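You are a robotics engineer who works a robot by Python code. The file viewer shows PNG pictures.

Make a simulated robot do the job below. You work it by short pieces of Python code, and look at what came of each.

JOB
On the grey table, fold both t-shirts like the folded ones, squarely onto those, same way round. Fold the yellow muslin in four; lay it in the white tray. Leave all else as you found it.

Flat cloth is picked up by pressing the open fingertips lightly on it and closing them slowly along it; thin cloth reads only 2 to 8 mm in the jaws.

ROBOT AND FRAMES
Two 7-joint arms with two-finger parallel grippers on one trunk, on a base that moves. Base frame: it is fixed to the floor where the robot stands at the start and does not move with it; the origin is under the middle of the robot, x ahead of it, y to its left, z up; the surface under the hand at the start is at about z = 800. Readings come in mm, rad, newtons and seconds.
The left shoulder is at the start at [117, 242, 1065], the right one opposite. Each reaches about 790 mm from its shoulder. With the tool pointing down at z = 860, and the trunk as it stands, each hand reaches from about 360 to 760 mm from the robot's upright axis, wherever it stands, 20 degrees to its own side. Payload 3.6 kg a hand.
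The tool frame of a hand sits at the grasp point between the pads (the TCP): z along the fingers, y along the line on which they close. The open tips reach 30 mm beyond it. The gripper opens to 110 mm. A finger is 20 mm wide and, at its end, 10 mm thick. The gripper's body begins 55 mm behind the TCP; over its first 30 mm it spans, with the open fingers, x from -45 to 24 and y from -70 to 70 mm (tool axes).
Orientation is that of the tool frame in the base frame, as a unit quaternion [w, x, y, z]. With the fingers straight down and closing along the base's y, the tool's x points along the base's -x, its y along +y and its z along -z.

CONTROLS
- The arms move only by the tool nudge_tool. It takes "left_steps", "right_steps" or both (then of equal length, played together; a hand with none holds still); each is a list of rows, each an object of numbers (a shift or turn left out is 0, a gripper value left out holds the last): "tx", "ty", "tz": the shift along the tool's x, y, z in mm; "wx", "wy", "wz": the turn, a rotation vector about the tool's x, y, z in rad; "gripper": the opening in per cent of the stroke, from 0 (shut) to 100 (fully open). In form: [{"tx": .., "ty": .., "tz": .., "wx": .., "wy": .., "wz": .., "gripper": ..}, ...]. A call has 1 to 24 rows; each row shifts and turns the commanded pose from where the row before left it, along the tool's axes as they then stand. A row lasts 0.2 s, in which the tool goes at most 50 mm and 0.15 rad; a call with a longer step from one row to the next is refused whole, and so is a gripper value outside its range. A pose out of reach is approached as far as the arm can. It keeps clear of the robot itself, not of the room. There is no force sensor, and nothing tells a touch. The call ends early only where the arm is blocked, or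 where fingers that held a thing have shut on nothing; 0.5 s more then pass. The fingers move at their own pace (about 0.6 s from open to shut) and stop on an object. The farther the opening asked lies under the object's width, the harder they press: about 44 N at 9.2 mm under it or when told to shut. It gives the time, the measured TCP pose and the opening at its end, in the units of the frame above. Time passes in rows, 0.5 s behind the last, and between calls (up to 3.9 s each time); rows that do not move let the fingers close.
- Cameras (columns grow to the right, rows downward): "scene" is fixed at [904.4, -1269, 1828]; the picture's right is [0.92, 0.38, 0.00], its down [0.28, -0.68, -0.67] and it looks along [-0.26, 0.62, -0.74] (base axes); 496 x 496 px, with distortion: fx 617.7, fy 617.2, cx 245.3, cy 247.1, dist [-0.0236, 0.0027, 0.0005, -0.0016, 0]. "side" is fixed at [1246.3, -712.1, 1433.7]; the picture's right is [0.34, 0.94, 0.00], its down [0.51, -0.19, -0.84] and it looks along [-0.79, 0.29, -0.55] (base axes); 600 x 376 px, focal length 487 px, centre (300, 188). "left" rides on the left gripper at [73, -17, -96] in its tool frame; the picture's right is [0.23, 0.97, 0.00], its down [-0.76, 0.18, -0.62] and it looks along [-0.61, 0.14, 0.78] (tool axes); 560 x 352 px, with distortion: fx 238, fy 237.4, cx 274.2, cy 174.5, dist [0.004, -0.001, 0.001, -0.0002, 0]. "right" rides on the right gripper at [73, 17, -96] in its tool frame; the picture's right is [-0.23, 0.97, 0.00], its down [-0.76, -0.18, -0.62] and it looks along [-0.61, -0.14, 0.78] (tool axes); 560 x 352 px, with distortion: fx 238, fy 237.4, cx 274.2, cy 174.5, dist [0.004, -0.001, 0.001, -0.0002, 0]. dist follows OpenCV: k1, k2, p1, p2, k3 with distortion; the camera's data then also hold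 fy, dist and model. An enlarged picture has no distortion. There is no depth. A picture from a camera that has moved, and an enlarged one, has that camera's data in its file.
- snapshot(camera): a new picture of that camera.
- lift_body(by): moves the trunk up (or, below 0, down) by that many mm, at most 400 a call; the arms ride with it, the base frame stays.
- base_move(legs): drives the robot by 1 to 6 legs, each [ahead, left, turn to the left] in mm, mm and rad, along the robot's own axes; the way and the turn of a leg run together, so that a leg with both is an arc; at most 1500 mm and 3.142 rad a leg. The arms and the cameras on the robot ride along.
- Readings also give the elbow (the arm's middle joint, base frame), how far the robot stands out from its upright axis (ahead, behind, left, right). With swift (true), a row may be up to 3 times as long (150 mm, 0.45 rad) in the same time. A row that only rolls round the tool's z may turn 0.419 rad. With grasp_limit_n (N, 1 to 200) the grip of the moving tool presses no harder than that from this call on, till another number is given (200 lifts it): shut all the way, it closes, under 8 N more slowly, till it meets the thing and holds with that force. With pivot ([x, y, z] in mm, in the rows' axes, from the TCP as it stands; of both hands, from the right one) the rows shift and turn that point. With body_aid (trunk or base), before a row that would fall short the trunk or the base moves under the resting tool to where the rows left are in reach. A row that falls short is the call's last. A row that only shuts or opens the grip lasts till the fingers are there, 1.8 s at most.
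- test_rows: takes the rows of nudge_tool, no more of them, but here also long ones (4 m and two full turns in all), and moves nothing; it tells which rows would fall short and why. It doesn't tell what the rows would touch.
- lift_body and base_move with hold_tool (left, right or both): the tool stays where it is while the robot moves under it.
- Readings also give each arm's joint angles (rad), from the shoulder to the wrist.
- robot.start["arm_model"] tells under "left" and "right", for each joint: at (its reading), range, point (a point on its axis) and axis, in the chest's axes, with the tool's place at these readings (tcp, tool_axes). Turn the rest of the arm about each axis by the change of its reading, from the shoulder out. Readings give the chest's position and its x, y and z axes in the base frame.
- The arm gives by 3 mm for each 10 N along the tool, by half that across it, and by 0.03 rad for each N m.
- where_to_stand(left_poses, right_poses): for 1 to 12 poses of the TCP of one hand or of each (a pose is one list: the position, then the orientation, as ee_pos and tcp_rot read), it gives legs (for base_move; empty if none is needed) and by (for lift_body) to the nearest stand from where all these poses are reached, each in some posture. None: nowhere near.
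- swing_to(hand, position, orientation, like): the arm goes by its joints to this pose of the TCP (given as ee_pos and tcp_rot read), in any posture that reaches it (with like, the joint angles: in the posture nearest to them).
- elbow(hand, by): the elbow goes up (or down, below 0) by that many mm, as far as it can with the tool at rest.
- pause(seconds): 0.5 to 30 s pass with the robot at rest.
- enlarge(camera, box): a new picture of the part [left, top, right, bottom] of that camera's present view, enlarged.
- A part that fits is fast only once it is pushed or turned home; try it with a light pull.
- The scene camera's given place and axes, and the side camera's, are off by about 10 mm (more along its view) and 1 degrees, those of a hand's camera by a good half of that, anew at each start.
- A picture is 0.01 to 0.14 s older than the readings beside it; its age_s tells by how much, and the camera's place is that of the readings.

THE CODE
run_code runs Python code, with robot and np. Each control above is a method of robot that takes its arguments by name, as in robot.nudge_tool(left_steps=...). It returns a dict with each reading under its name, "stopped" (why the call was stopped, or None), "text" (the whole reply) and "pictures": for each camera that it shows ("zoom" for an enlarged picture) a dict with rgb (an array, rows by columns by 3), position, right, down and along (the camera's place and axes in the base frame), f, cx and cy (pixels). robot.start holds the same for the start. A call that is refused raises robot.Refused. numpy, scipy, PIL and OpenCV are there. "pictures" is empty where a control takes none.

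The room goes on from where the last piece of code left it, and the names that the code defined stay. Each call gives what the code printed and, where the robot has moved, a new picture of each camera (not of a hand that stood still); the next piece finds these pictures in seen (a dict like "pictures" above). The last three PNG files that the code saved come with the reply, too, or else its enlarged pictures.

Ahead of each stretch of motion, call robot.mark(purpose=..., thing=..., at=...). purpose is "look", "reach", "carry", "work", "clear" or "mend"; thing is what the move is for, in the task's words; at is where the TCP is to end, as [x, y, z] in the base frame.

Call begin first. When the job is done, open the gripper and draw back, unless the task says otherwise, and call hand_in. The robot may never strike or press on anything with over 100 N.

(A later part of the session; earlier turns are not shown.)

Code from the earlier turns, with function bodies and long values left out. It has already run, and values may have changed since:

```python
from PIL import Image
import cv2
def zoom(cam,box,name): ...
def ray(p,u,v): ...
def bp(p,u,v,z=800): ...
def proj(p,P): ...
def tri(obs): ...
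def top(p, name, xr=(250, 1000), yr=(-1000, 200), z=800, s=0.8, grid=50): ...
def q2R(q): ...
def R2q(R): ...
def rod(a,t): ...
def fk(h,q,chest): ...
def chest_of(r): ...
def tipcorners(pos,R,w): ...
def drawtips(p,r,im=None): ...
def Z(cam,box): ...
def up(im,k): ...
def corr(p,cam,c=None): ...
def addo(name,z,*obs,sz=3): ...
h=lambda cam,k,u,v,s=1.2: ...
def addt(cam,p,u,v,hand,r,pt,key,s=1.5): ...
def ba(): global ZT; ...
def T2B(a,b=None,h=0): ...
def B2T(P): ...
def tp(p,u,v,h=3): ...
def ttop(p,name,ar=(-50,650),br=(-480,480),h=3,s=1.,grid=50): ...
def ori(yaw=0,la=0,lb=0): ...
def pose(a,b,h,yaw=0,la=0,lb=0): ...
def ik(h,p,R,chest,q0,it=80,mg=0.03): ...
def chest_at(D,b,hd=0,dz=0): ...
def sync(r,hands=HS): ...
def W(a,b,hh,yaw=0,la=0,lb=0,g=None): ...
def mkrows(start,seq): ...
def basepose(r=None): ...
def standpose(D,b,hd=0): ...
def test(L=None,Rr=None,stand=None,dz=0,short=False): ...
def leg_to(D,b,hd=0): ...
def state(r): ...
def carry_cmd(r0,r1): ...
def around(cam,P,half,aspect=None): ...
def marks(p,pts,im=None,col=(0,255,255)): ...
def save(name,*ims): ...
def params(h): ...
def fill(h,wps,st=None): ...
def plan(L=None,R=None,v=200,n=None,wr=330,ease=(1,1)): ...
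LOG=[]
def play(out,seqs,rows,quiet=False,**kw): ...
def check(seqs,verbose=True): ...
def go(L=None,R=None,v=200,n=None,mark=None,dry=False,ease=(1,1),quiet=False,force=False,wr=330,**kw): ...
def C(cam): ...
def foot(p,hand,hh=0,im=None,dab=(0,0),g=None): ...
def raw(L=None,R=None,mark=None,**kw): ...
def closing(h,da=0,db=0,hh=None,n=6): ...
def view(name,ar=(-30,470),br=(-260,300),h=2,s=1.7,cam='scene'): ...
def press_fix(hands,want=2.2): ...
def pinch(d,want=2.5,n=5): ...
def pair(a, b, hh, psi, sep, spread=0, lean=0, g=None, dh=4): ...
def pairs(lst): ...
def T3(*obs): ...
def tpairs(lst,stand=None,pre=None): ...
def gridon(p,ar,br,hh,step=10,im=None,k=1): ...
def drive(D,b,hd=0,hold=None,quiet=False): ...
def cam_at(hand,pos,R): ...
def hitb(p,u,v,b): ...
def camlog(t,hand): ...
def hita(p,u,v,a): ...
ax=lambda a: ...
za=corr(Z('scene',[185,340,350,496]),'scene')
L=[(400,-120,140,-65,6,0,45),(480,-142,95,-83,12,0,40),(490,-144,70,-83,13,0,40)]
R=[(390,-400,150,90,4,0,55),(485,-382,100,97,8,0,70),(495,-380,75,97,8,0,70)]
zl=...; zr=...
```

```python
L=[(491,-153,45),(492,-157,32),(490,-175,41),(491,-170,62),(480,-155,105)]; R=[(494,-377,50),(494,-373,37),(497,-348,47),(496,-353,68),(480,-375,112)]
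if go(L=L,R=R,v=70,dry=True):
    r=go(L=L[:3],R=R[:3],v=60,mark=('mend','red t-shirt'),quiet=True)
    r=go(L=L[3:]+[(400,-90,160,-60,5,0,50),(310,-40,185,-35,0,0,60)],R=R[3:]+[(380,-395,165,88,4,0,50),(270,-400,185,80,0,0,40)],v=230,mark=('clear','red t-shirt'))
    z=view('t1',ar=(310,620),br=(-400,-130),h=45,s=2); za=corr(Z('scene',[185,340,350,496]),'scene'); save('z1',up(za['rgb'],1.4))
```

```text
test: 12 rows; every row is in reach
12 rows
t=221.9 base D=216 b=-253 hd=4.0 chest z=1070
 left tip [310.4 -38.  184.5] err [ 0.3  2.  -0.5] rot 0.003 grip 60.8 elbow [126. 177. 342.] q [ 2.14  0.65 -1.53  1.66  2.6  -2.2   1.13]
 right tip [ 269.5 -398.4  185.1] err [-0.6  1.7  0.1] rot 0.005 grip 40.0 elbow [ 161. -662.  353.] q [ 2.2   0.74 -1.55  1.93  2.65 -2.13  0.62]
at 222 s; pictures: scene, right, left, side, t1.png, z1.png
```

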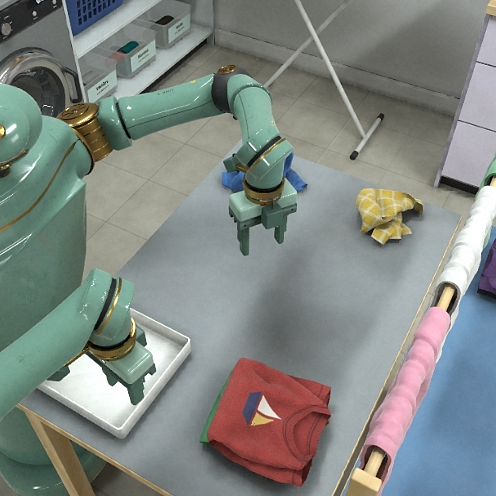

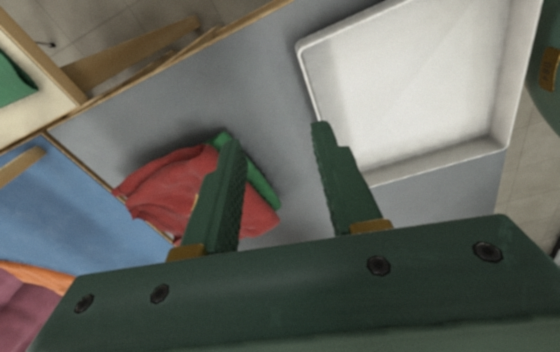

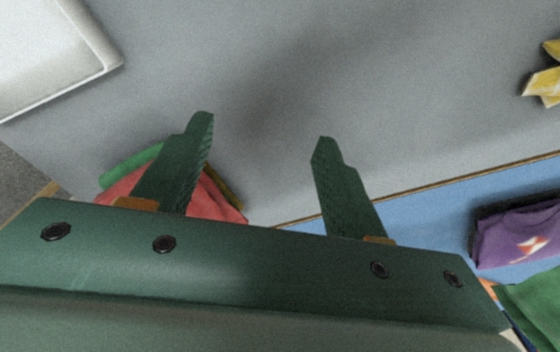

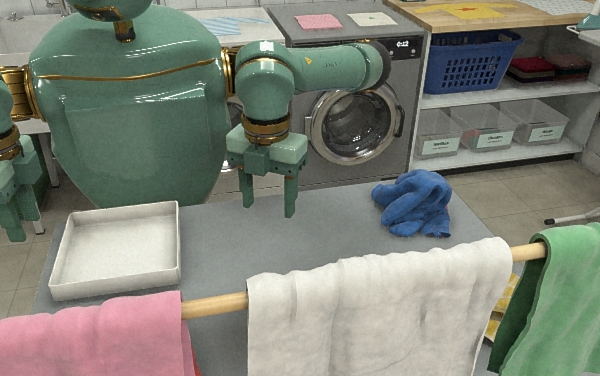

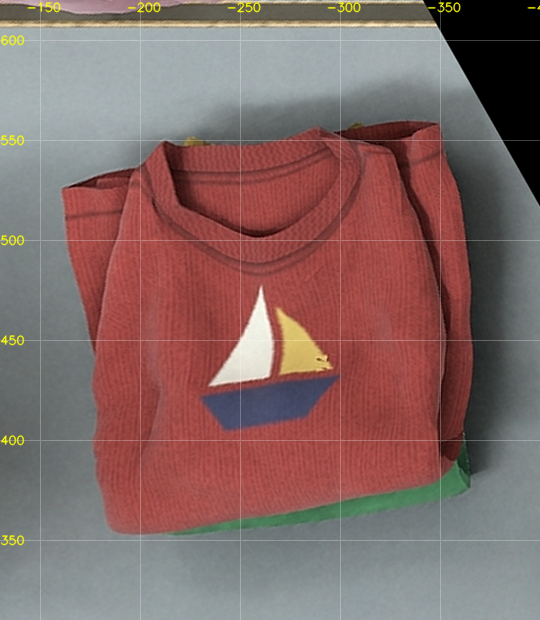

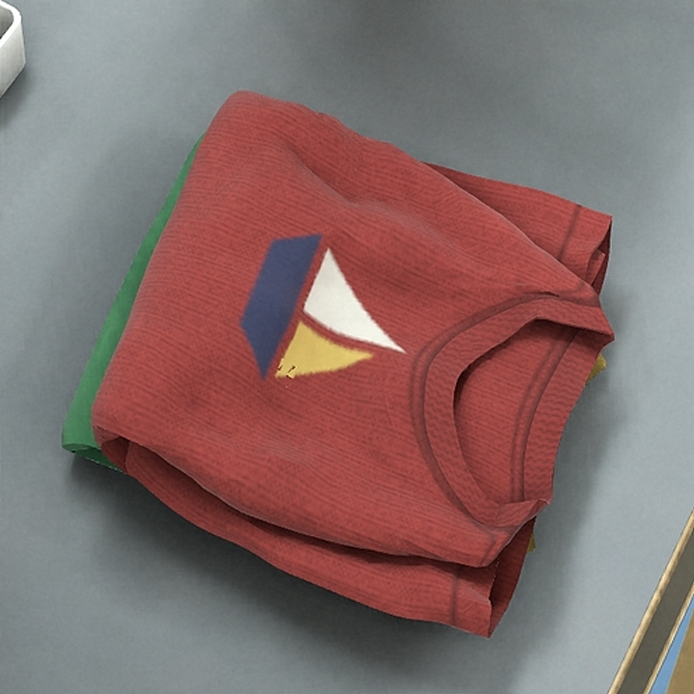

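```python
robot.mark(purpose='reach',thing='blue t-shirt',at=[float(x) for x in W(215,330,185)[0]])
r=drive(320,150,0)
za=corr(Z('scene',[212,128,316,222]),'scene'); zb=corr(Z('side',[355,158,475,248]),'side')
save('z1',up(za['rgb'],1.8),up(zb['rgb'],1.5))
```

```text
t=224.9 base D=318 b=153 hd=-0.3 chest z=1070
 left tip [223.2 329.5 184.4] err [0. 0. 0.] rot 0.000 grip 60.8 elbow [ 54. 558. 342.] q [ 2.14  0.65 -1.53  1.66  2.6  -2.2   1.13]
 right tip [157.3 -27.1 185.1] err [0. 0. 0.] rot 0.000 grip 40.0 elbow [  30. -282.  354.] q [ 2.2   0.74 -1.55  1.93  2.65 -2.13  0.62]
at 225 s; pictures: scene, right, left, side, z1.png
```

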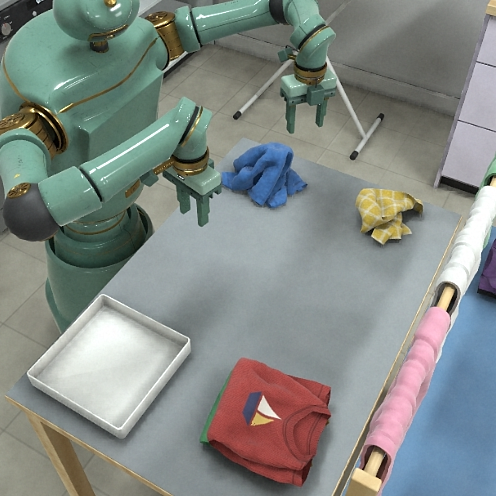

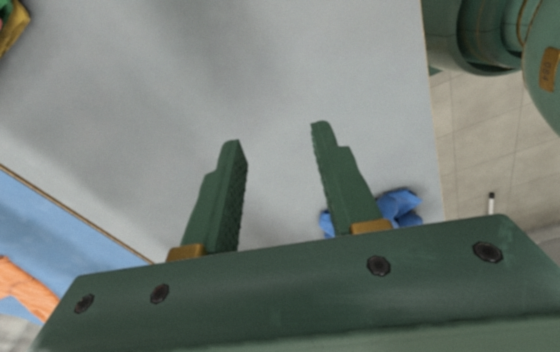

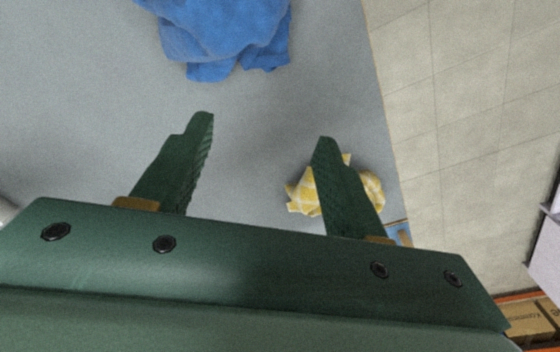

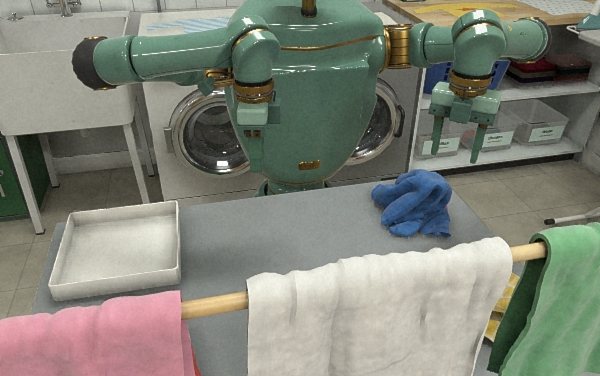

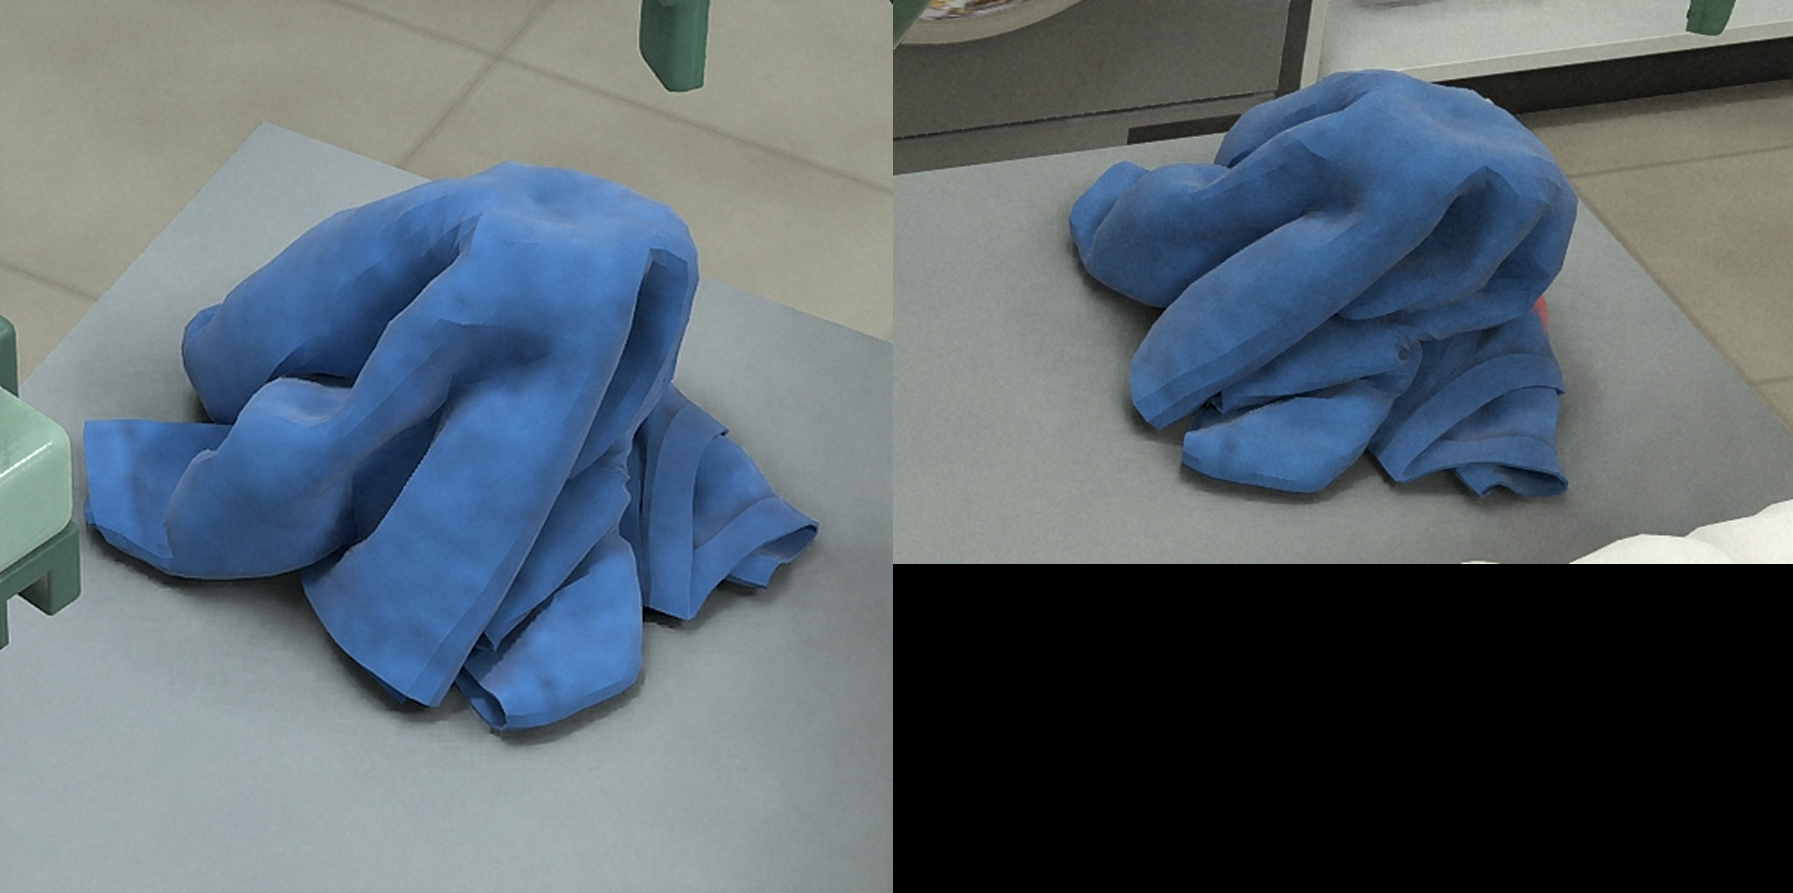

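```python
import inspect
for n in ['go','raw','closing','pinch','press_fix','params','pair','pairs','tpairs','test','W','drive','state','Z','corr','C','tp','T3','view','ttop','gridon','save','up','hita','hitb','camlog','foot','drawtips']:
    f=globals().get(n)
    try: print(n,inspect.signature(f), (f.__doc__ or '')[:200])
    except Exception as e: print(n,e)
p=robot.snapshot(camera='scene')['pictures']['scene']
q=robot.snapshot(camera='side')['pictures']['side']
save('s.png',up(p['rgb'],2),up(q['rgb'],2))
```

```text
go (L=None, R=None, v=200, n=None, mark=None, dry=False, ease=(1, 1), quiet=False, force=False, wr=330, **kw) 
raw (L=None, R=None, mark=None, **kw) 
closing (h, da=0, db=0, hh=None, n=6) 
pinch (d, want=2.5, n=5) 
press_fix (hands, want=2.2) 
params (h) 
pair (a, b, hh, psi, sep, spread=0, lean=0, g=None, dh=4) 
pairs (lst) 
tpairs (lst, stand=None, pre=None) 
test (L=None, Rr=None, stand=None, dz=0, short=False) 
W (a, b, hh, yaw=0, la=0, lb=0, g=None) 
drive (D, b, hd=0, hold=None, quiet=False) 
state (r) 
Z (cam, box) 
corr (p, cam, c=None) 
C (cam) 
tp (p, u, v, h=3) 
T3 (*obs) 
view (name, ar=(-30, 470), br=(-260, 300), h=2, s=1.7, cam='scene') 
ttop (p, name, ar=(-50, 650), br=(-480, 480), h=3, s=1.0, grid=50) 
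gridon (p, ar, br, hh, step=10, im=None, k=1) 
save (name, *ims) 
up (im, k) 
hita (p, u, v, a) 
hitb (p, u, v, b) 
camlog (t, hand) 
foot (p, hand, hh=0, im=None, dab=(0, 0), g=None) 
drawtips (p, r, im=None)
at 225 s; pictures: none, as the robot has not moved
```

View /tmp/s.png

```text
The path /tmp/s.png does not exist. Please provide a valid path.
```

```python
import os,dis
p=robot.snapshot(camera='scene')['pictures']['scene']
q=robot.snapshot(camera='side')['pictures']['side']
save('s',up(p['rgb'],2),up(q['rgb'],1.6))
za=Z('scene',[205,120,325,230]); zb=Z('side',[345,148,485,258])
print(za['rgb'].shape, zb['rgb'].shape)
save('z1',up(za['rgb'],1.8),up(zb['rgb'],1.5))
```

```text
(496, 496, 3) (376, 600, 3)
at 225 s; pictures: s.png, z1.png
```

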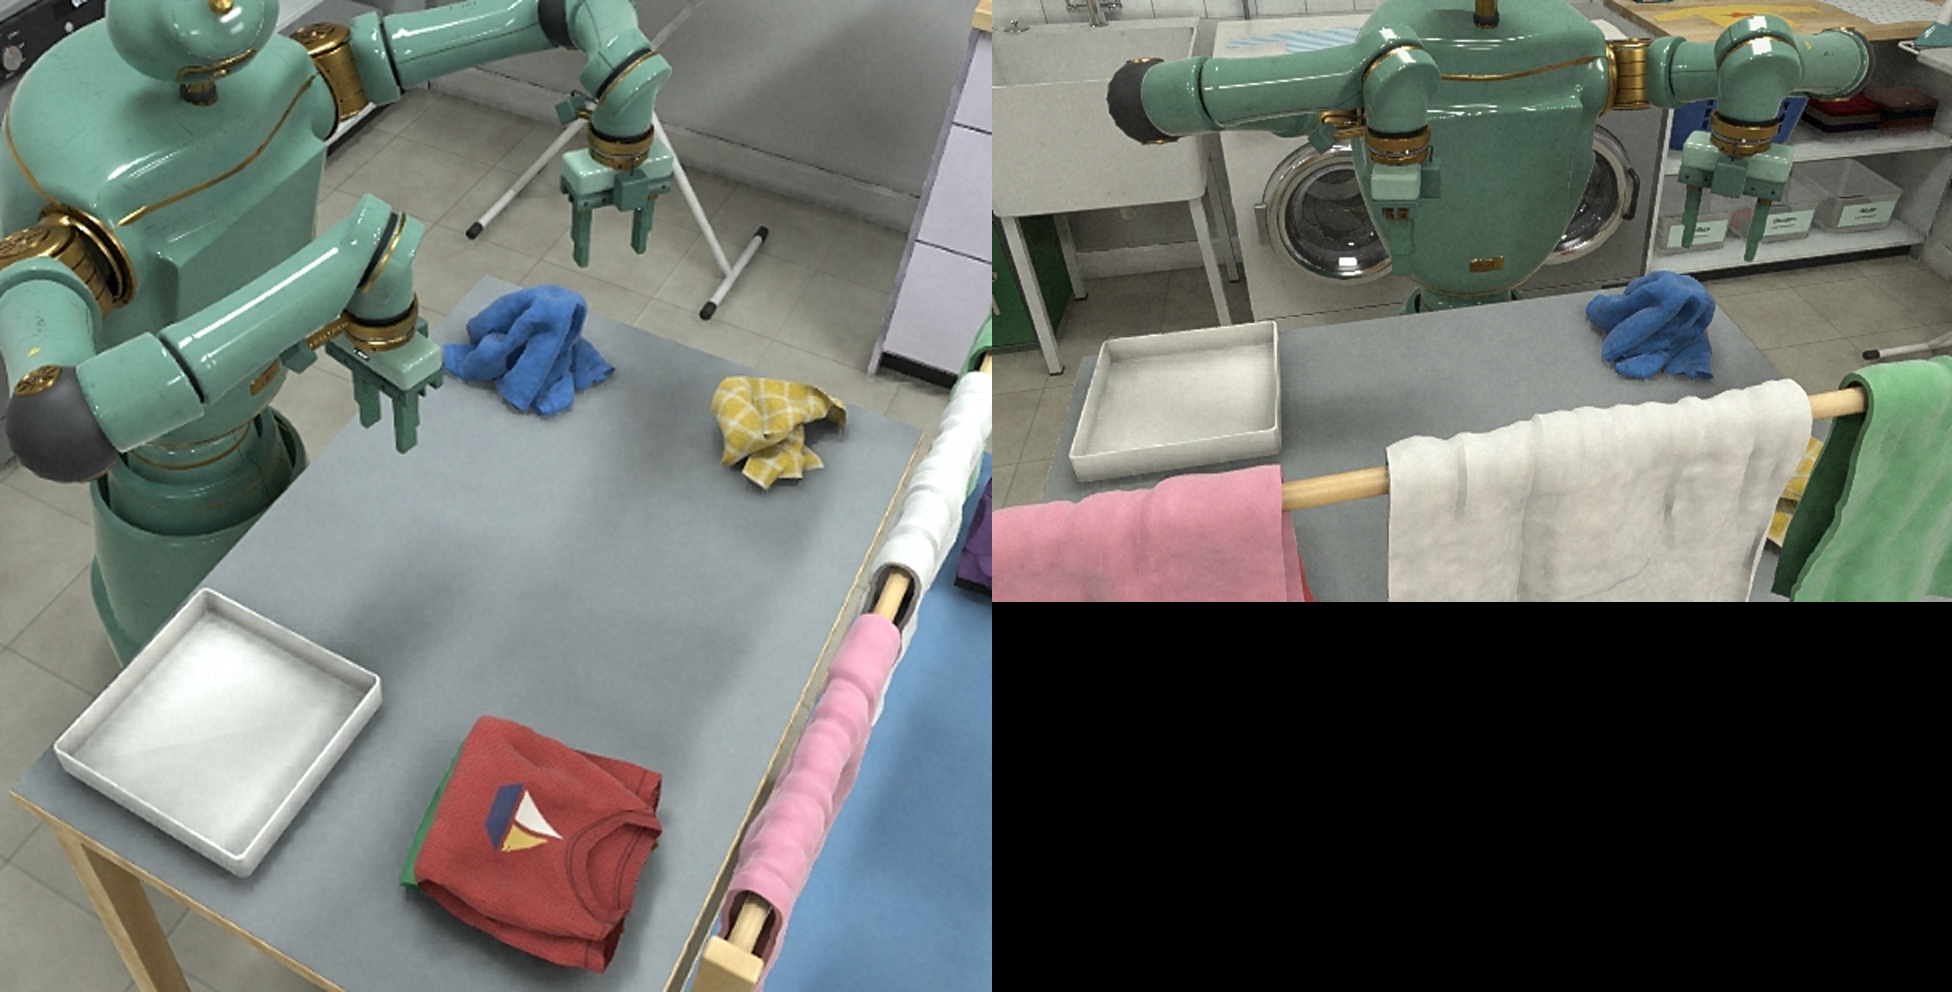

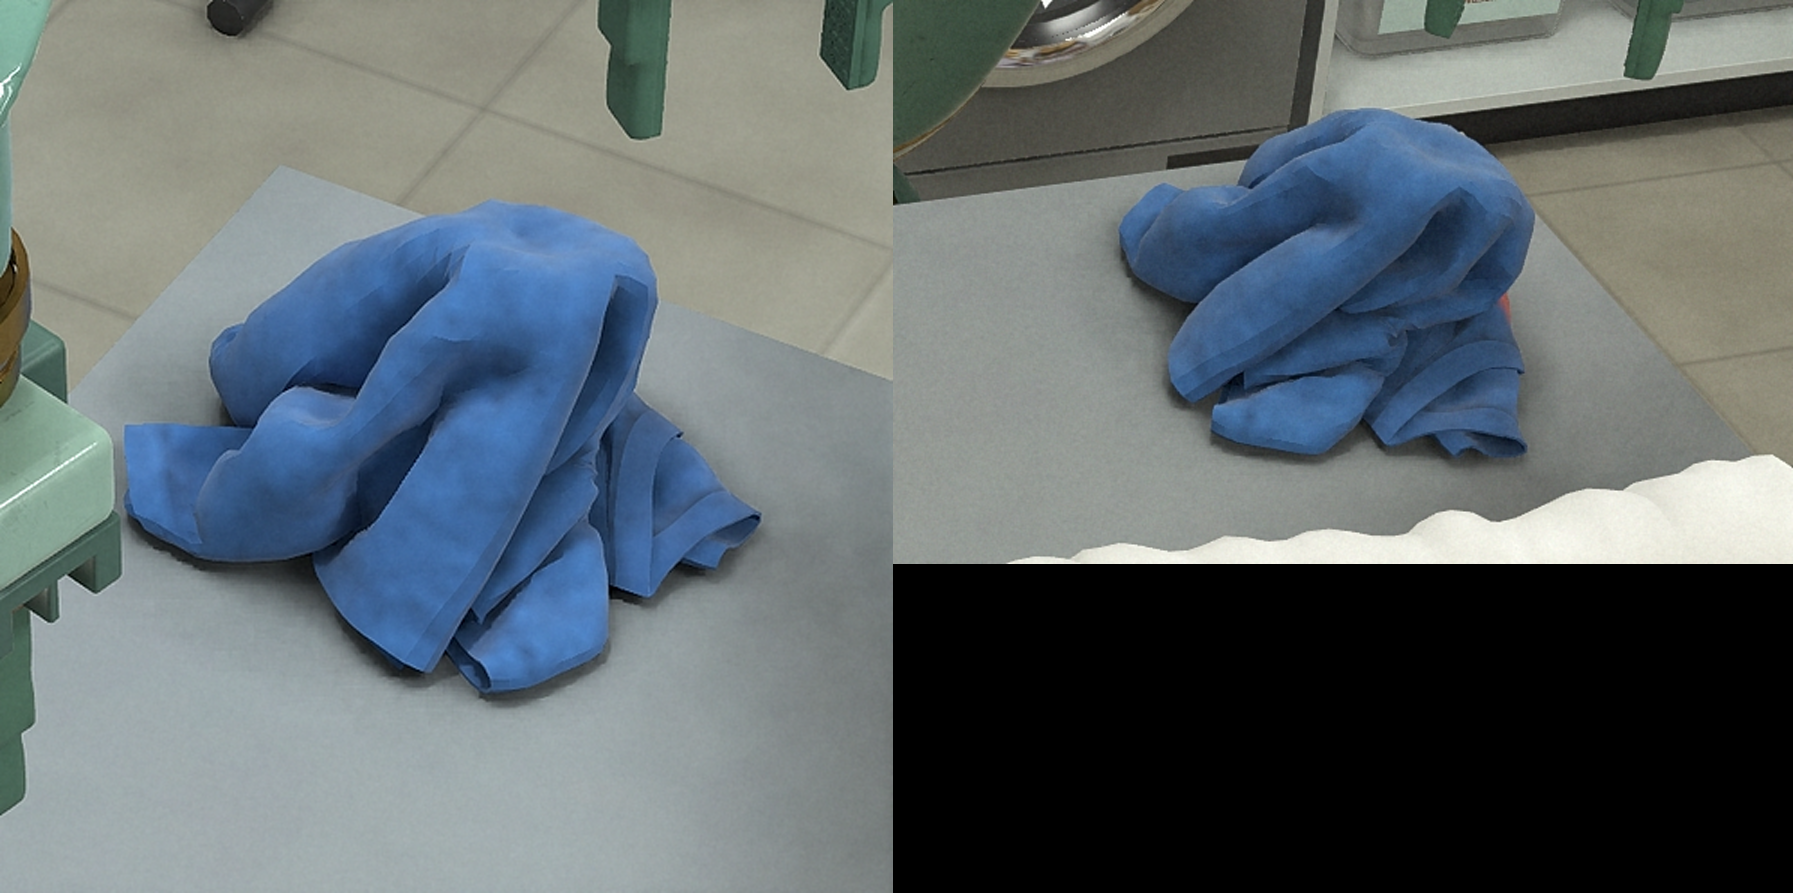

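```python
pl=robot.snapshot(camera='left')['pictures']['left']
pr=robot.snapshot(camera='right')['pictures']['right']
save('z2',up(pl['rgb'],1.7),up(pr['rgb'],1.7))
print(params('left'),params('right'))
```

```text
[ 2.23240053e+02  3.29472271e+02  1.84400060e+02 -3.92007260e+01
  1.09994617e-01 -3.20612633e-02  6.00000000e+01] [ 1.57268164e+02 -2.70858028e+01  1.85100060e+02  7.57642491e+01
  7.55110028e-02 -8.61580055e-02  4.00000000e+01]
at 225 s; pictures: z2.png
```

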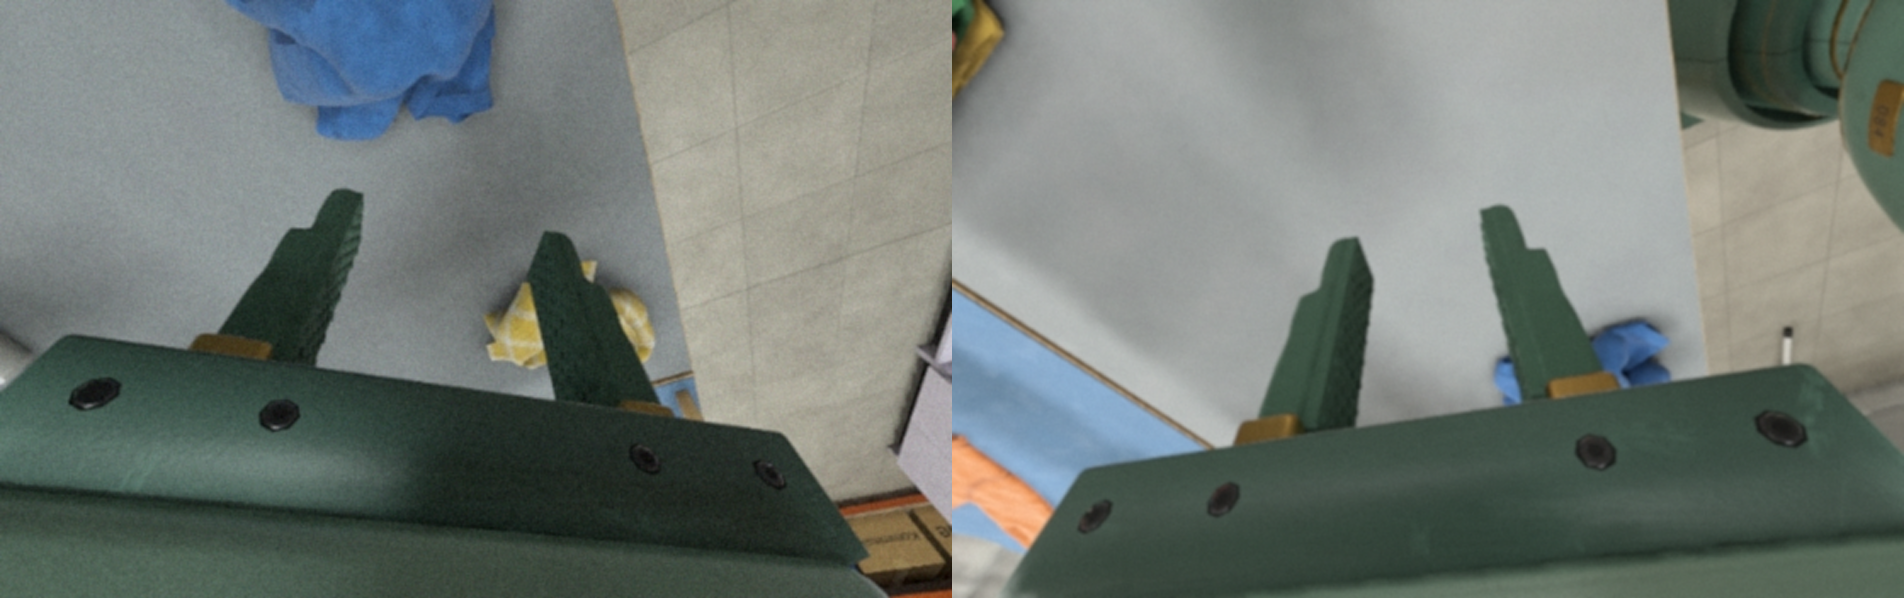

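```python
zc=Z('scene',[240,150,315,215]); zd=Z('side',[385,165,460,242])
print(zc['rgb'].shape, zd['rgb'].shape)
def enh(im,g=0.75):
    return (255*(im/255.)**g).astype(np.uint8)
save('z1',up(enh(zc['rgb']),2),up(enh(zd['rgb']),2.3))
ze=Z('left',[120,0,300,95])
save('z2',up(enh(ze['rgb']),2.5))
```

```text
(496, 496, 3) (376, 600, 3)
at 225 s; pictures: z2.png
```

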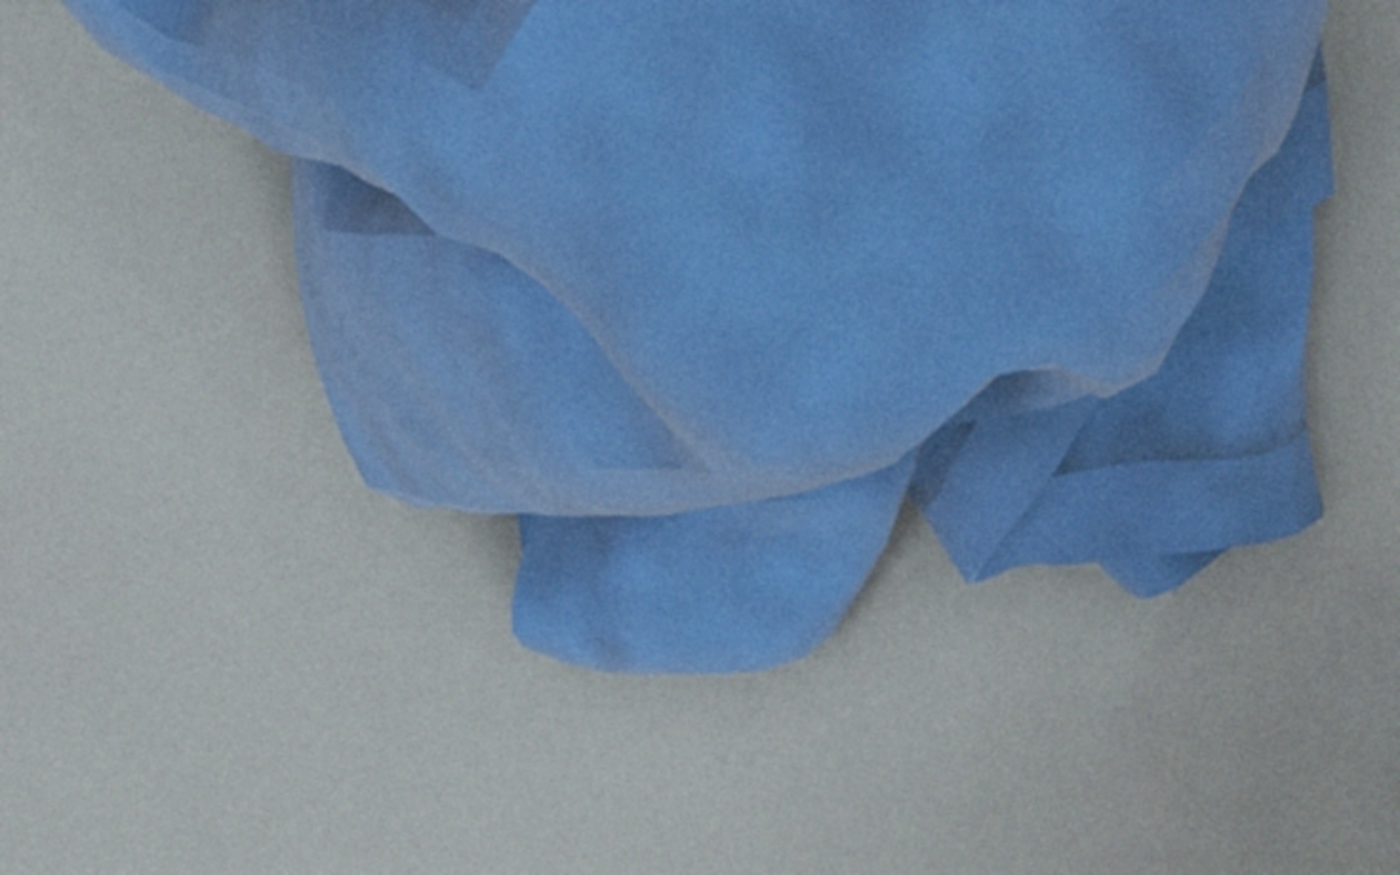

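View /workdir/runs/start0/z1.png

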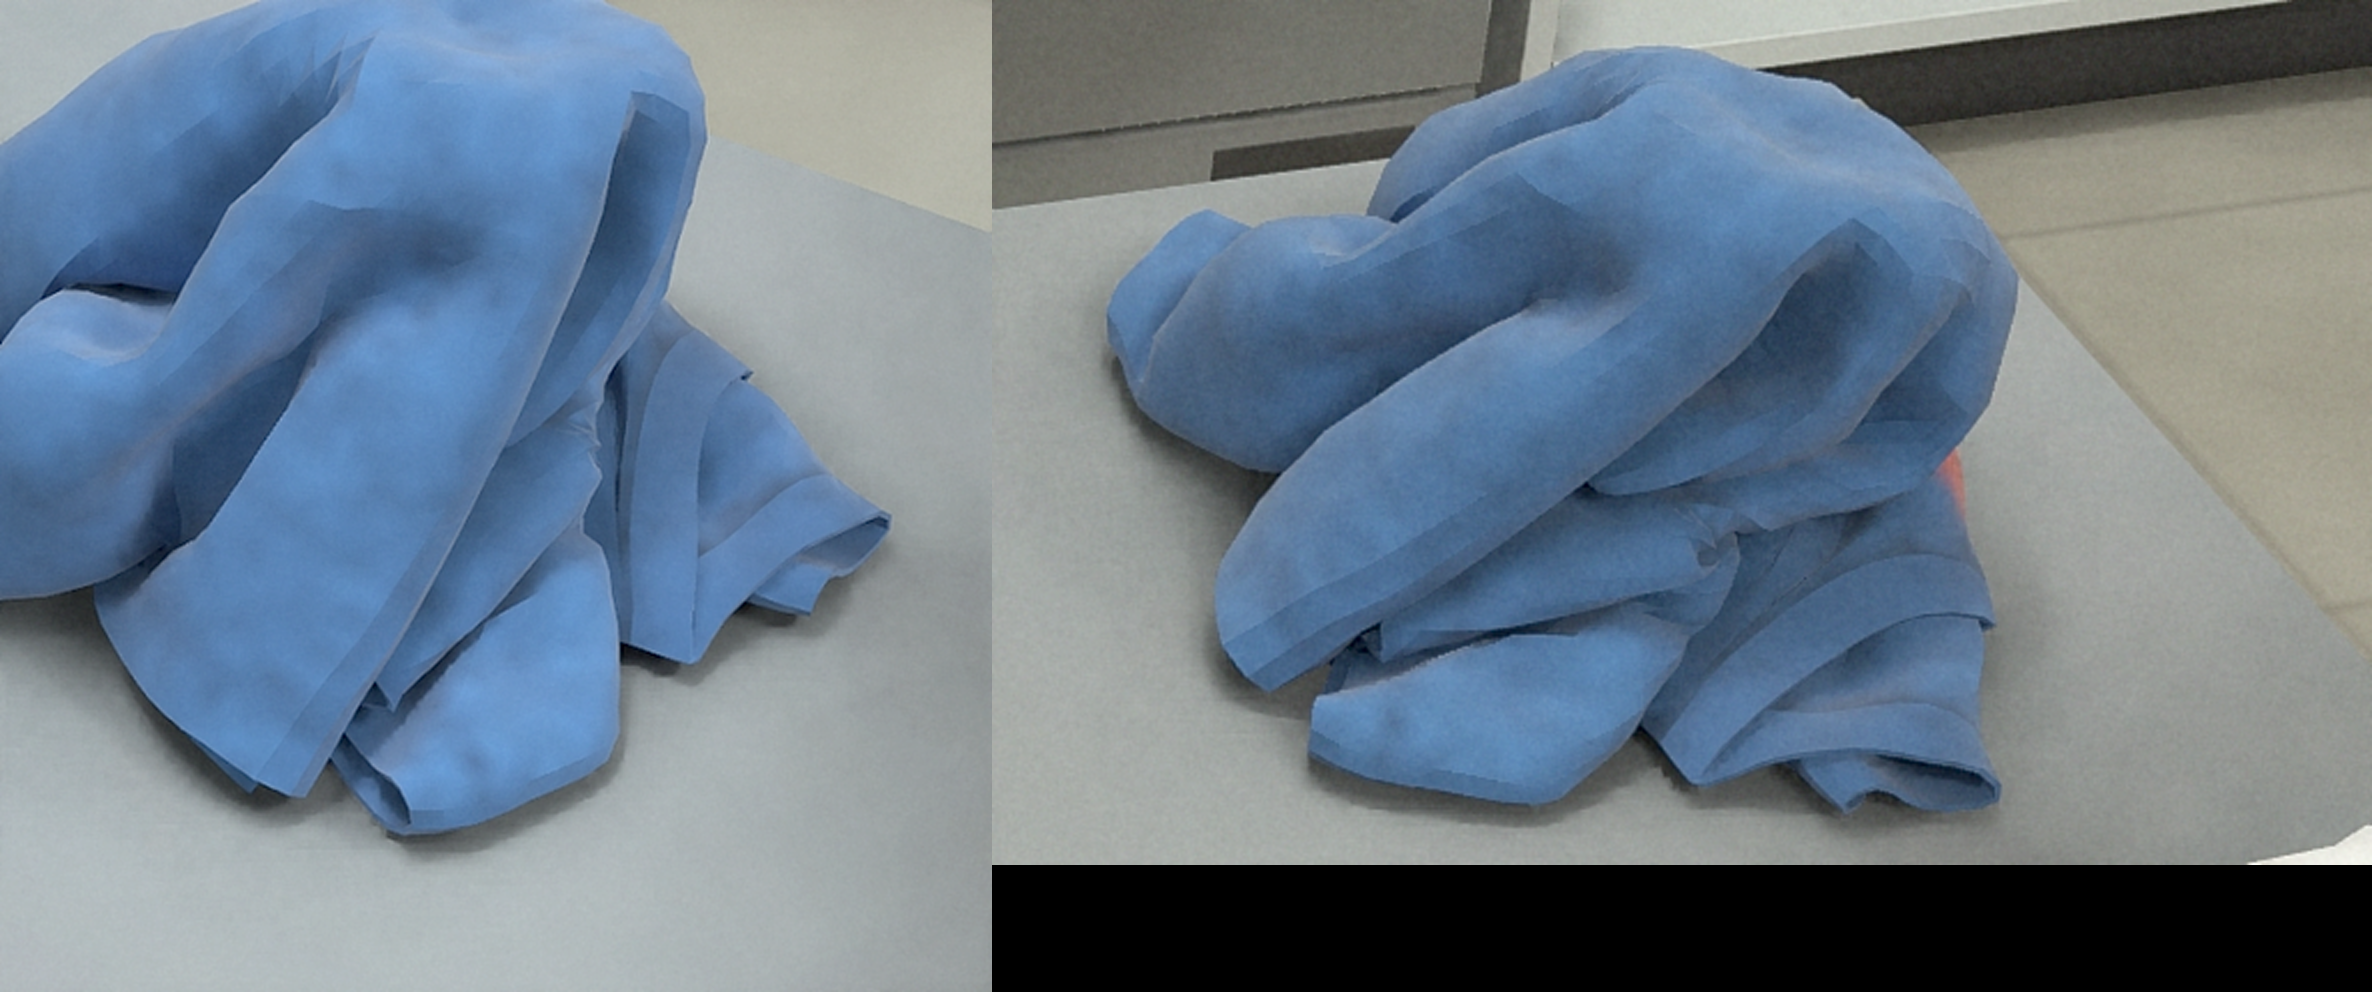

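```python
print(type(LOG),len(LOG)); 
print(LOG[0].keys() if isinstance(LOG[0],dict) else [type(x) for x in LOG[0]])
print(os.listdir('pics')[:5],len(os.listdir('pics')))
Pc=corr(zc,'scene'); Pd=corr(zd,'side')
def cz(u,v): return (Pc,u/2,v/2)
def dz_(u,v): return (Pd,(u-992)/2.3,v/2.3)
for nm,A,B in [('corner1',(302,796),(1268,692)),('collar L',(692,661),(1698,785)),('collar fold',(889,520),(1999,795)),('collar R',(811,613),(1848,812)),('front neck',(750,374),(1994,626)),('cuff',(410,830),(1312,755)),('armpit',(592,432),(1708,552)),('seamtop',(634,93),(1856,220)),('tip2',(390,708),(1382,660)),('sleeve elbow',(612,762),(1548,803))]:
    print(nm,T3(cz(*A),dz_(*B)))
Pa=corr(za,'scene'); Pb=corr(zb,'side')
for nm,A,B in [('corner2',(126,425),(1165,184)),('corner2b',(125,512),(1120,228)),('top',(490,202),(1370,110))]:
    print(nm,T3((Pa,A[0]/1.8,A[1]/1.8),(Pb,(B[0]-893)/1.5,B[1]/1.5)))
```

```text
<class 'list'> 79
dict_keys(['stopped', 'text', 'clock', 'left_ee_pos', 'left_tcp_rot', 'left_gripper_width', 'left_joint angles', 'left_elbow', 'right_ee_pos', 'right_tcp_rot', 'right_gripper_width', 'right_joint angles', 'right_elbow', "left joints allow a turn about the tool's z of", "right joints allow a turn about the tool's z of", 'trunk travel left (down, up)', 'robot x, y, heading', 'stands out', 'chest position', 'chest axes', 'pictures'])
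['011_zoom.png', '222_right.json', '459_right.png', '001_scene.png', '366_zoom.png'] 1010
corner1 (array([174., 237.,  -1.]), [[-0.0, 0.5], [0.2, -0.4]])
collar L (array([221., 303.,   1.]), [[-0.0, 0.5], [0.3, -0.4]])
collar fold (array([235., 357.,   1.]), [[-0.1, 1.3], [0.6, -0.9]])
collar R (array([234., 327.,   0.]), [[-0.0, 0.1], [0.1, -0.1]])
front neck (array([197., 374.,   8.]), [[-0.0, 0.0], [0.0, -0.0]])
cuff (array([196., 237.,   1.]), [[-0.0, 0.7], [0.3, -0.5]])
armpit (array([192., 315.,  33.]), [[-0.4, 5.0], [2.3, -3.6]])
seamtop (array([186., 336.,  99.]), [[0.1, -0.5], [-0.2, 0.3]])
tip2 (array([182., 256.,   9.]), [[-0.0, 0.7], [0.3, -0.5]])
sleeve elbow (array([219., 274.,  -0.]), [[0.1, -1.8], [-0.9, 1.3]])
corner2 (array([ 36., 277.,  14.]), [[-0.1, 0.7], [0.3, -0.5]])
corner2b (array([ 51., 250.,   4.]), [[0.0, -0.2], [-0.1, 0.1]])
top (array([150., 313., 122.]), [[-1.2, 9.8], [5.2, -7.7]])
at 225 s; pictures: none, as the robot has not moved
```

```python
for i,r in enumerate(LOG):
    print(i,round(r['clock'],1),end=' ')
    try: state(r)
    except Exception as e: print(e)
fs=sorted(f for f in os.listdir('pics') if f.endswith('scene.png')); print(len(fs))
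ims=[np.array(Image.open('pics/'+f).convert('RGB').resize((300,300))) for f in fs[:30]]
for im,f in zip(ims,fs): cv2.putText(im,f[:3],(5,20),0,0.7,(255,255,0),2)
while len(ims)%6: ims.append(ims[0]*0)
save('t1',np.vstack([np.hstack(ims[i:i+6]) for i in range(0,len(ims),6)]))
```

```text
2.24 -1.9   0.81]
 right tip [191.1 -44.8  94.6] err [ 30.8 -17.7 -90.7] rot 0.272 grip 6.4 elbow [ 186. -333.  335.] q [ 2.1   0.46 -1.64  2.21  2.24 -1.8   0.73]
57 159.2 t=159.2 base D=214 b=20 hd=-0.0 chest z=1071
 left tip [331.4  61.3 221.4] err [ 107.1 -268.3   37. ] rot 0.834 grip 4.8 elbow [192. 310. 375.] q [ 2.19  0.25 -1.5   1.39  2.62 -2.2   0.45]
 right tip [336.7 -51.8 226. ] err [178.4 -24.7  40.9] rot 0.307 grip 6.4 elbow [ 183. -294.  382.] q [ 2.24  0.33 -1.56  1.42  2.64 -2.17  0.25]
58 166.8 t=166.8 base D=216 b=-253 hd=4.0 chest z=1071
 left tip [ 505.4 -212.4   53.1] err [ 273.1 -542.8 -132.8] rot 0.826 grip 4.8 elbow [191. -69. 258.] q [ 1.81 -0.18 -1.47  0.54  1.73 -1.64 -0.3 ]
 right tip [ 518.5 -324.4   55.9] err [ 352.1 -298.5 -130.6] rot 0.482 grip 6.4 elbow [ 227. -514.  248.] q [ 1.77  0.24 -1.41  0.97  1.75 -1.69 -0.39]
59 169.4 t=169.4 base D=216 b=-253 hd=4.0 chest z=1071
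 left tip [ 433.3 -216.3  147.1] err [ 204.9 -546.5  -37.8] rot 0.786 grip 4.8 elbow [194. -20. 307.] q [ 1.96 -0.02 -1.4   0.93  2.1  -2.07  0.12]
 right tip [ 446.6 -328.5  150.3] err [ 284.1 -301.9  -35.3] rot 0.409 grip 6.4 elbow [ 221. -544.  305.] q [ 1.96  0.34 -1.42  1.22  2.17 -2.05 -0.07]
60 174.0 t=174.0 base D=216 b=-253 hd=4.0 chest z=1071
 left tip [ 495.5 -204.6   54.9] err [ 264.7 -534.8 -130.5] rot 0.824 grip 4.8 elbow [192. -60. 256.] q [ 1.8  -0.15 -1.4   0.57  1.75 -1.73 -0.29]
 right tip [ 506.7 -317.7   58. ] err [ 341.9 -291.3 -128.1] rot 0.432 grip 6.4 elbow [ 228. -506.  249.] q [ 1.78  0.22 -1.4   0.96  1.8  -1.76 -0.34]
61 176.6 t=176.6 base D=216 b=-253 hd=4.0 chest z=1070
 left tip [ 548.2 -204.5   68.9] err [ 311.4 -534.7 -118.8] rot 0.910 grip 16.0 elbow [186. -85. 261.] q [ 1.82 -0.23 -1.43  0.38  1.56 -1.44 -0.47]
 right tip [ 559.3 -315.8   79.8] err [ 388.5 -289.3 -108.6] rot 0.585 grip 16.4 elbow [ 229. -494.  254.] q [ 1.79  0.18 -1.39  0.87  1.57 -1.56 -0.44]
62 179.1 t=179.1 base D=216 b=-253 hd=4.0 chest z=1070
 left tip [ 400.8 -205.6  130.7] err [ 174.8 -535.1  -53.8] rot 0.681 grip 32.0 elbow [195.  10. 294.] q [ 1.92  0.08 -1.39  1.1   2.21 -2.13  0.33]
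 right tip [ 309.5 -428.5  169.6] err [ 152.1 -401.5  -15.5] rot 0.249 grip 32.0 elbow [ 161. -671.  331.] q [ 2.12  0.78 -1.53  1.82  2.58 -2.18  0.32]
63 181.0 t=181.0 base D=216 b=-253 hd=4.0 chest z=1070
 left tip [ 404.3 -211.8   86. ] err [ 181.  -541.3  -98.4] rot 0.713 grip 41.2 elbow [197. -12. 269.] q [ 1.84  0.   -1.39  0.95  2.18 -2.12  0.2 ]
 right tip [ 424.  -332.5   89. ] err [ 266.7 -305.3  -96.1] rot 0.419 grip 41.2 elbow [ 224. -539.  273.] q [ 1.86  0.32 -1.44  1.17  2.24 -2.11 -0.11]
64 182.5 t=182.5 base D=216 b=-253 hd=4.0 chest z=1070
 left tip [ 408.3 -222.3   37.8] err [ 184.9 -551.8 -146.6] rot 0.713 grip 41.2 elbow [195. -25. 240.] q [ 1.75 -0.04 -1.4   0.9   2.05 -2.02  0.12]
 right tip [ 429.1 -333.7   43.1] err [ 271.7 -306.6 -142. ] rot 0.422 grip 41.2 elbow [ 224. -538.  244.] q [ 1.76  0.32 -1.42  1.15  2.12 -2.02 -0.18]
65 184.2 t=184.2 base D=216 b=-253 hd=4.0 chest z=1070
 left tip [ 420.9 -220.2   37.1] err [ 197.7 -549.5 -147.3] rot 0.716 grip 7.2 elbow [195. -38. 242.] q [ 1.75 -0.08 -1.38  0.78  2.03 -2.01  0.04]
 right tip [ 442.6 -331.7   42.3] err [ 285.3 -304.7 -142.8] rot 0.419 grip 8.8 elbow [ 227. -524.  244.] q [ 1.76  0.27 -1.41  1.05  2.1  -2.02 -0.24]
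66 190.5 t=190.5 base D=216 b=-253 hd=4.0 chest z=1071
 left tip [ 368.7 -225.2   50.7] err [ 133.  -556.7 -136.5] rot 0.842 grip 7.2 elbow [193.  38. 250.] q [ 1.79  0.17 -1.56  1.61  1.69 -1.9   0.58]
 right tip [ 384.7 -336.5   55.9] err [ 214.8 -311.5 -132.1] rot 0.594 grip 8.4 elbow [ 195. -624.  233.] q [ 1.7   0.61 -1.43  1.89  1.63 -1.8   0.17]
67 196.3 t=196.3 base D=216 b=-253 hd=4.0 chest z=1071
 left tip [ 344.4 -226.9   46.4] err [ 107.1 -558.3 -141.6] rot 0.884 grip 7.2 elbow [192.  44. 252.] q [ 1.8   0.18 -1.6   1.76  1.65 -1.92  0.7 ]
 right tip [ 350.1 -338.1   52. ] err [ 178.7 -313.  -136.7] rot 0.616 grip 8.4 elbow [ 189. -636.  231.] q [ 1.7   0.65 -1.47  2.07  1.57 -1.83  0.35]
68 201.8 t=201.8 base D=216 b=-253 hd=4.0 chest z=1071
 left tip [ 335.4 -226.9   85.7] err [ 100.9 -558.3 -101. ] rot 0.839 grip 32.4 elbow [193.  42. 282.] q [ 1.9   0.18 -1.55  1.71  1.88 -1.97  0.67]
 right tip [ 341.  -337.7   90.8] err [ 172.6 -312.6  -96.6] rot 0.535 grip 32.4 elbow [ 193. -632.  262.] q [ 1.82  0.64 -1.44  2.02  1.83 -1.9   0.34]
69 203.3 t=203.3 base D=216 b=-253 hd=4.0 chest z=1071
 left tip [ 448.7 -227.8   92.3] err [ 222.4 -557.3  -92.3] rot 0.897 grip 38.4 elbow [191. -60. 276.] q [ 1.86 -0.15 -1.35  0.65  2.   -2.   -0.2 ]
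 right tip [ 448.7 -344.9   96.7] err [ 288.3 -317.7  -88.6] rot 0.269 grip 38.4 elbow [ 223. -547.  276.] q [ 1.86  0.35 -1.43  1.18  2.12 -2.03 -0.02]
70 205.0 t=205.0 base D=216 b=-253 hd=4.0 chest z=1071
 left tip [ 445.6 -232.4   42.4] err [ 217.2 -561.9 -142.4] rot 0.903 grip 37.2 elbow [195. -36. 243.] q [ 1.75 -0.07 -1.39  0.85  1.84 -1.85 -0.14]
 right tip [ 454.  -346.8   46.5] err [ 291.6 -319.6 -139.1] rot 0.304 grip 38.4 elbow [ 220. -559.  245.] q [ 1.76  0.39 -1.43  1.26  1.92 -1.88 -0.05]
71 206.6 t=206.6 base D=216 b=-253 hd=4.0 chest z=1071
 left tip [ 455.4 -233.    42.4] err [ 227.1 -562.4 -142.4] rot 0.904 grip 1.6 elbow [193. -50. 246.] q [ 1.76 -0.12 -1.38  0.75  1.82 -1.84 -0.21]
 right tip [ 463.4 -346.7   47. ] err [ 300.9 -319.6 -138.6] rot 0.305 grip 1.6 elbow [ 221. -551.  244.] q [ 1.75  0.36 -1.42  1.2   1.91 -1.87 -0.09]
72 208.1 t=208.1 base D=216 b=-253 hd=4.0 chest z=1071
 left tip [ 472.3 -221.9   80.4] err [ 243.9 -551.4 -104.5] rot 0.905 grip 1.6 elbow [191. -67. 270.] q [ 1.83 -0.17 -1.33  0.58  1.86 -1.89 -0.3 ]
 right tip [ 481.5 -335.6   85. ] err [ 319.  -308.5 -100.6] rot 0.306 grip 1.6 elbow [ 227. -525.  265.] q [ 1.83  0.28 -1.39  1.04  1.97 -1.94 -0.13]
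73 210.5 t=210.5 base D=216 b=-253 hd=4.0 chest z=1072
 left tip [ 532.6 -198.6   56.3] err [ 298.5 -529.  -130.2] rot 0.848 grip 1.6 elbow [ 181. -102.  263.] q [ 1.8  -0.29 -1.32  0.25  1.55 -1.52 -0.52]
 right tip [ 547.4 -311.2   60.4] err [ 381.  -285.1 -126.2] rot 0.483 grip 1.6 elbow [ 226. -459.  254.] q [ 1.78  0.07 -1.35  0.63  1.69 -1.65 -0.58]
74 211.8 t=211.8 base D=216 b=-253 hd=4.0 chest z=1071
 left tip [ 523.9 -203.7   80.1] err [ 289.9 -534.1 -106.3] rot 0.847 grip 16.0 elbow [189. -73. 269.] q [ 1.84 -0.19 -1.39  0.48  1.66 -1.62 -0.35]
 right tip [ 537.9 -316.8   84.6] err [ 371.3 -290.7 -102. ] rot 0.484 grip 15.6 elbow [ 229. -481.  263.] q [ 1.81  0.14 -1.34  0.77  1.74 -1.73 -0.48]
75 213.7 t=213.7 base D=216 b=-253 hd=4.0 chest z=1070
 left tip [300.  -87.  179.4] err [  76.6 -416.4   -5. ] rot 0.071 grip 59.6 elbow [140. 152. 353.] q [ 2.16  0.56 -1.57  1.69  2.57 -2.1   1.19]
 right tip [ 269.3 -418.1  184.5] err [ 112.  -391.    -0.6] rot 0.072 grip 32.8 elbow [ 150. -677.  351.] q [ 2.21  0.8  -1.56  1.95  2.65 -2.14  0.59]
76 216.7 t=216.7 base D=216 b=-253 hd=4.0 chest z=1070
 left tip [ 490.6 -141.9   70. ] err [ 260.8 -471.3 -115.1] rot 0.791 grip 40.8 elbow [196.   8. 246.] q [ 1.76  0.07 -1.25  0.82  1.76 -1.88 -0.2 ]
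 right tip [ 495.1 -378.9   74.6] err [ 333.8 -351.8 -110.8] rot 0.393 grip 69.6 elbow [ 225. -536.  255.] q [ 1.79  0.31 -1.33  0.95  1.96 -1.98 -0.37]
77 218.8 t=218.8 base D=216 b=-253 hd=4.0 chest z=1070
 left tip [ 490.1 -173.2   41.2] err [ 260.2 -502.6 -144. ] rot 0.793 grip 40.8 elbow [196. -19. 234.] q [ 1.72 -0.02 -1.26  0.74  1.69 -1.81 -0.23]
 right tip [ 497.  -346.6   46.9] err [ 335.7 -319.4 -138.5] rot 0.393 grip 69.6 elbow [ 228. -508.  242.] q [ 1.75  0.22 -1.33  0.87  1.88 -1.91 -0.39]
78 221.9 t=221.9 base D=216 b=-253 hd=4.0 chest z=1070
 left tip [310.4 -38.  184.5] err [ 8.720e+01 -3.674e+02  1.000e-01] rot 0.071 grip 60.8 elbow [126. 177. 342.] q [ 2.14  0.65 -1.53  1.66  2.6  -2.2   1.13]
 right tip [ 269.5 -398.4  185.1] err [ 112.2 -371.2    0. ] rot 0.072 grip 40.0 elbow [ 161. -662.  353.] q [ 2.2   0.74 -1.55  1.93  2.65 -2.13  0.62]
77
at 225 s; pictures: t1.png
```

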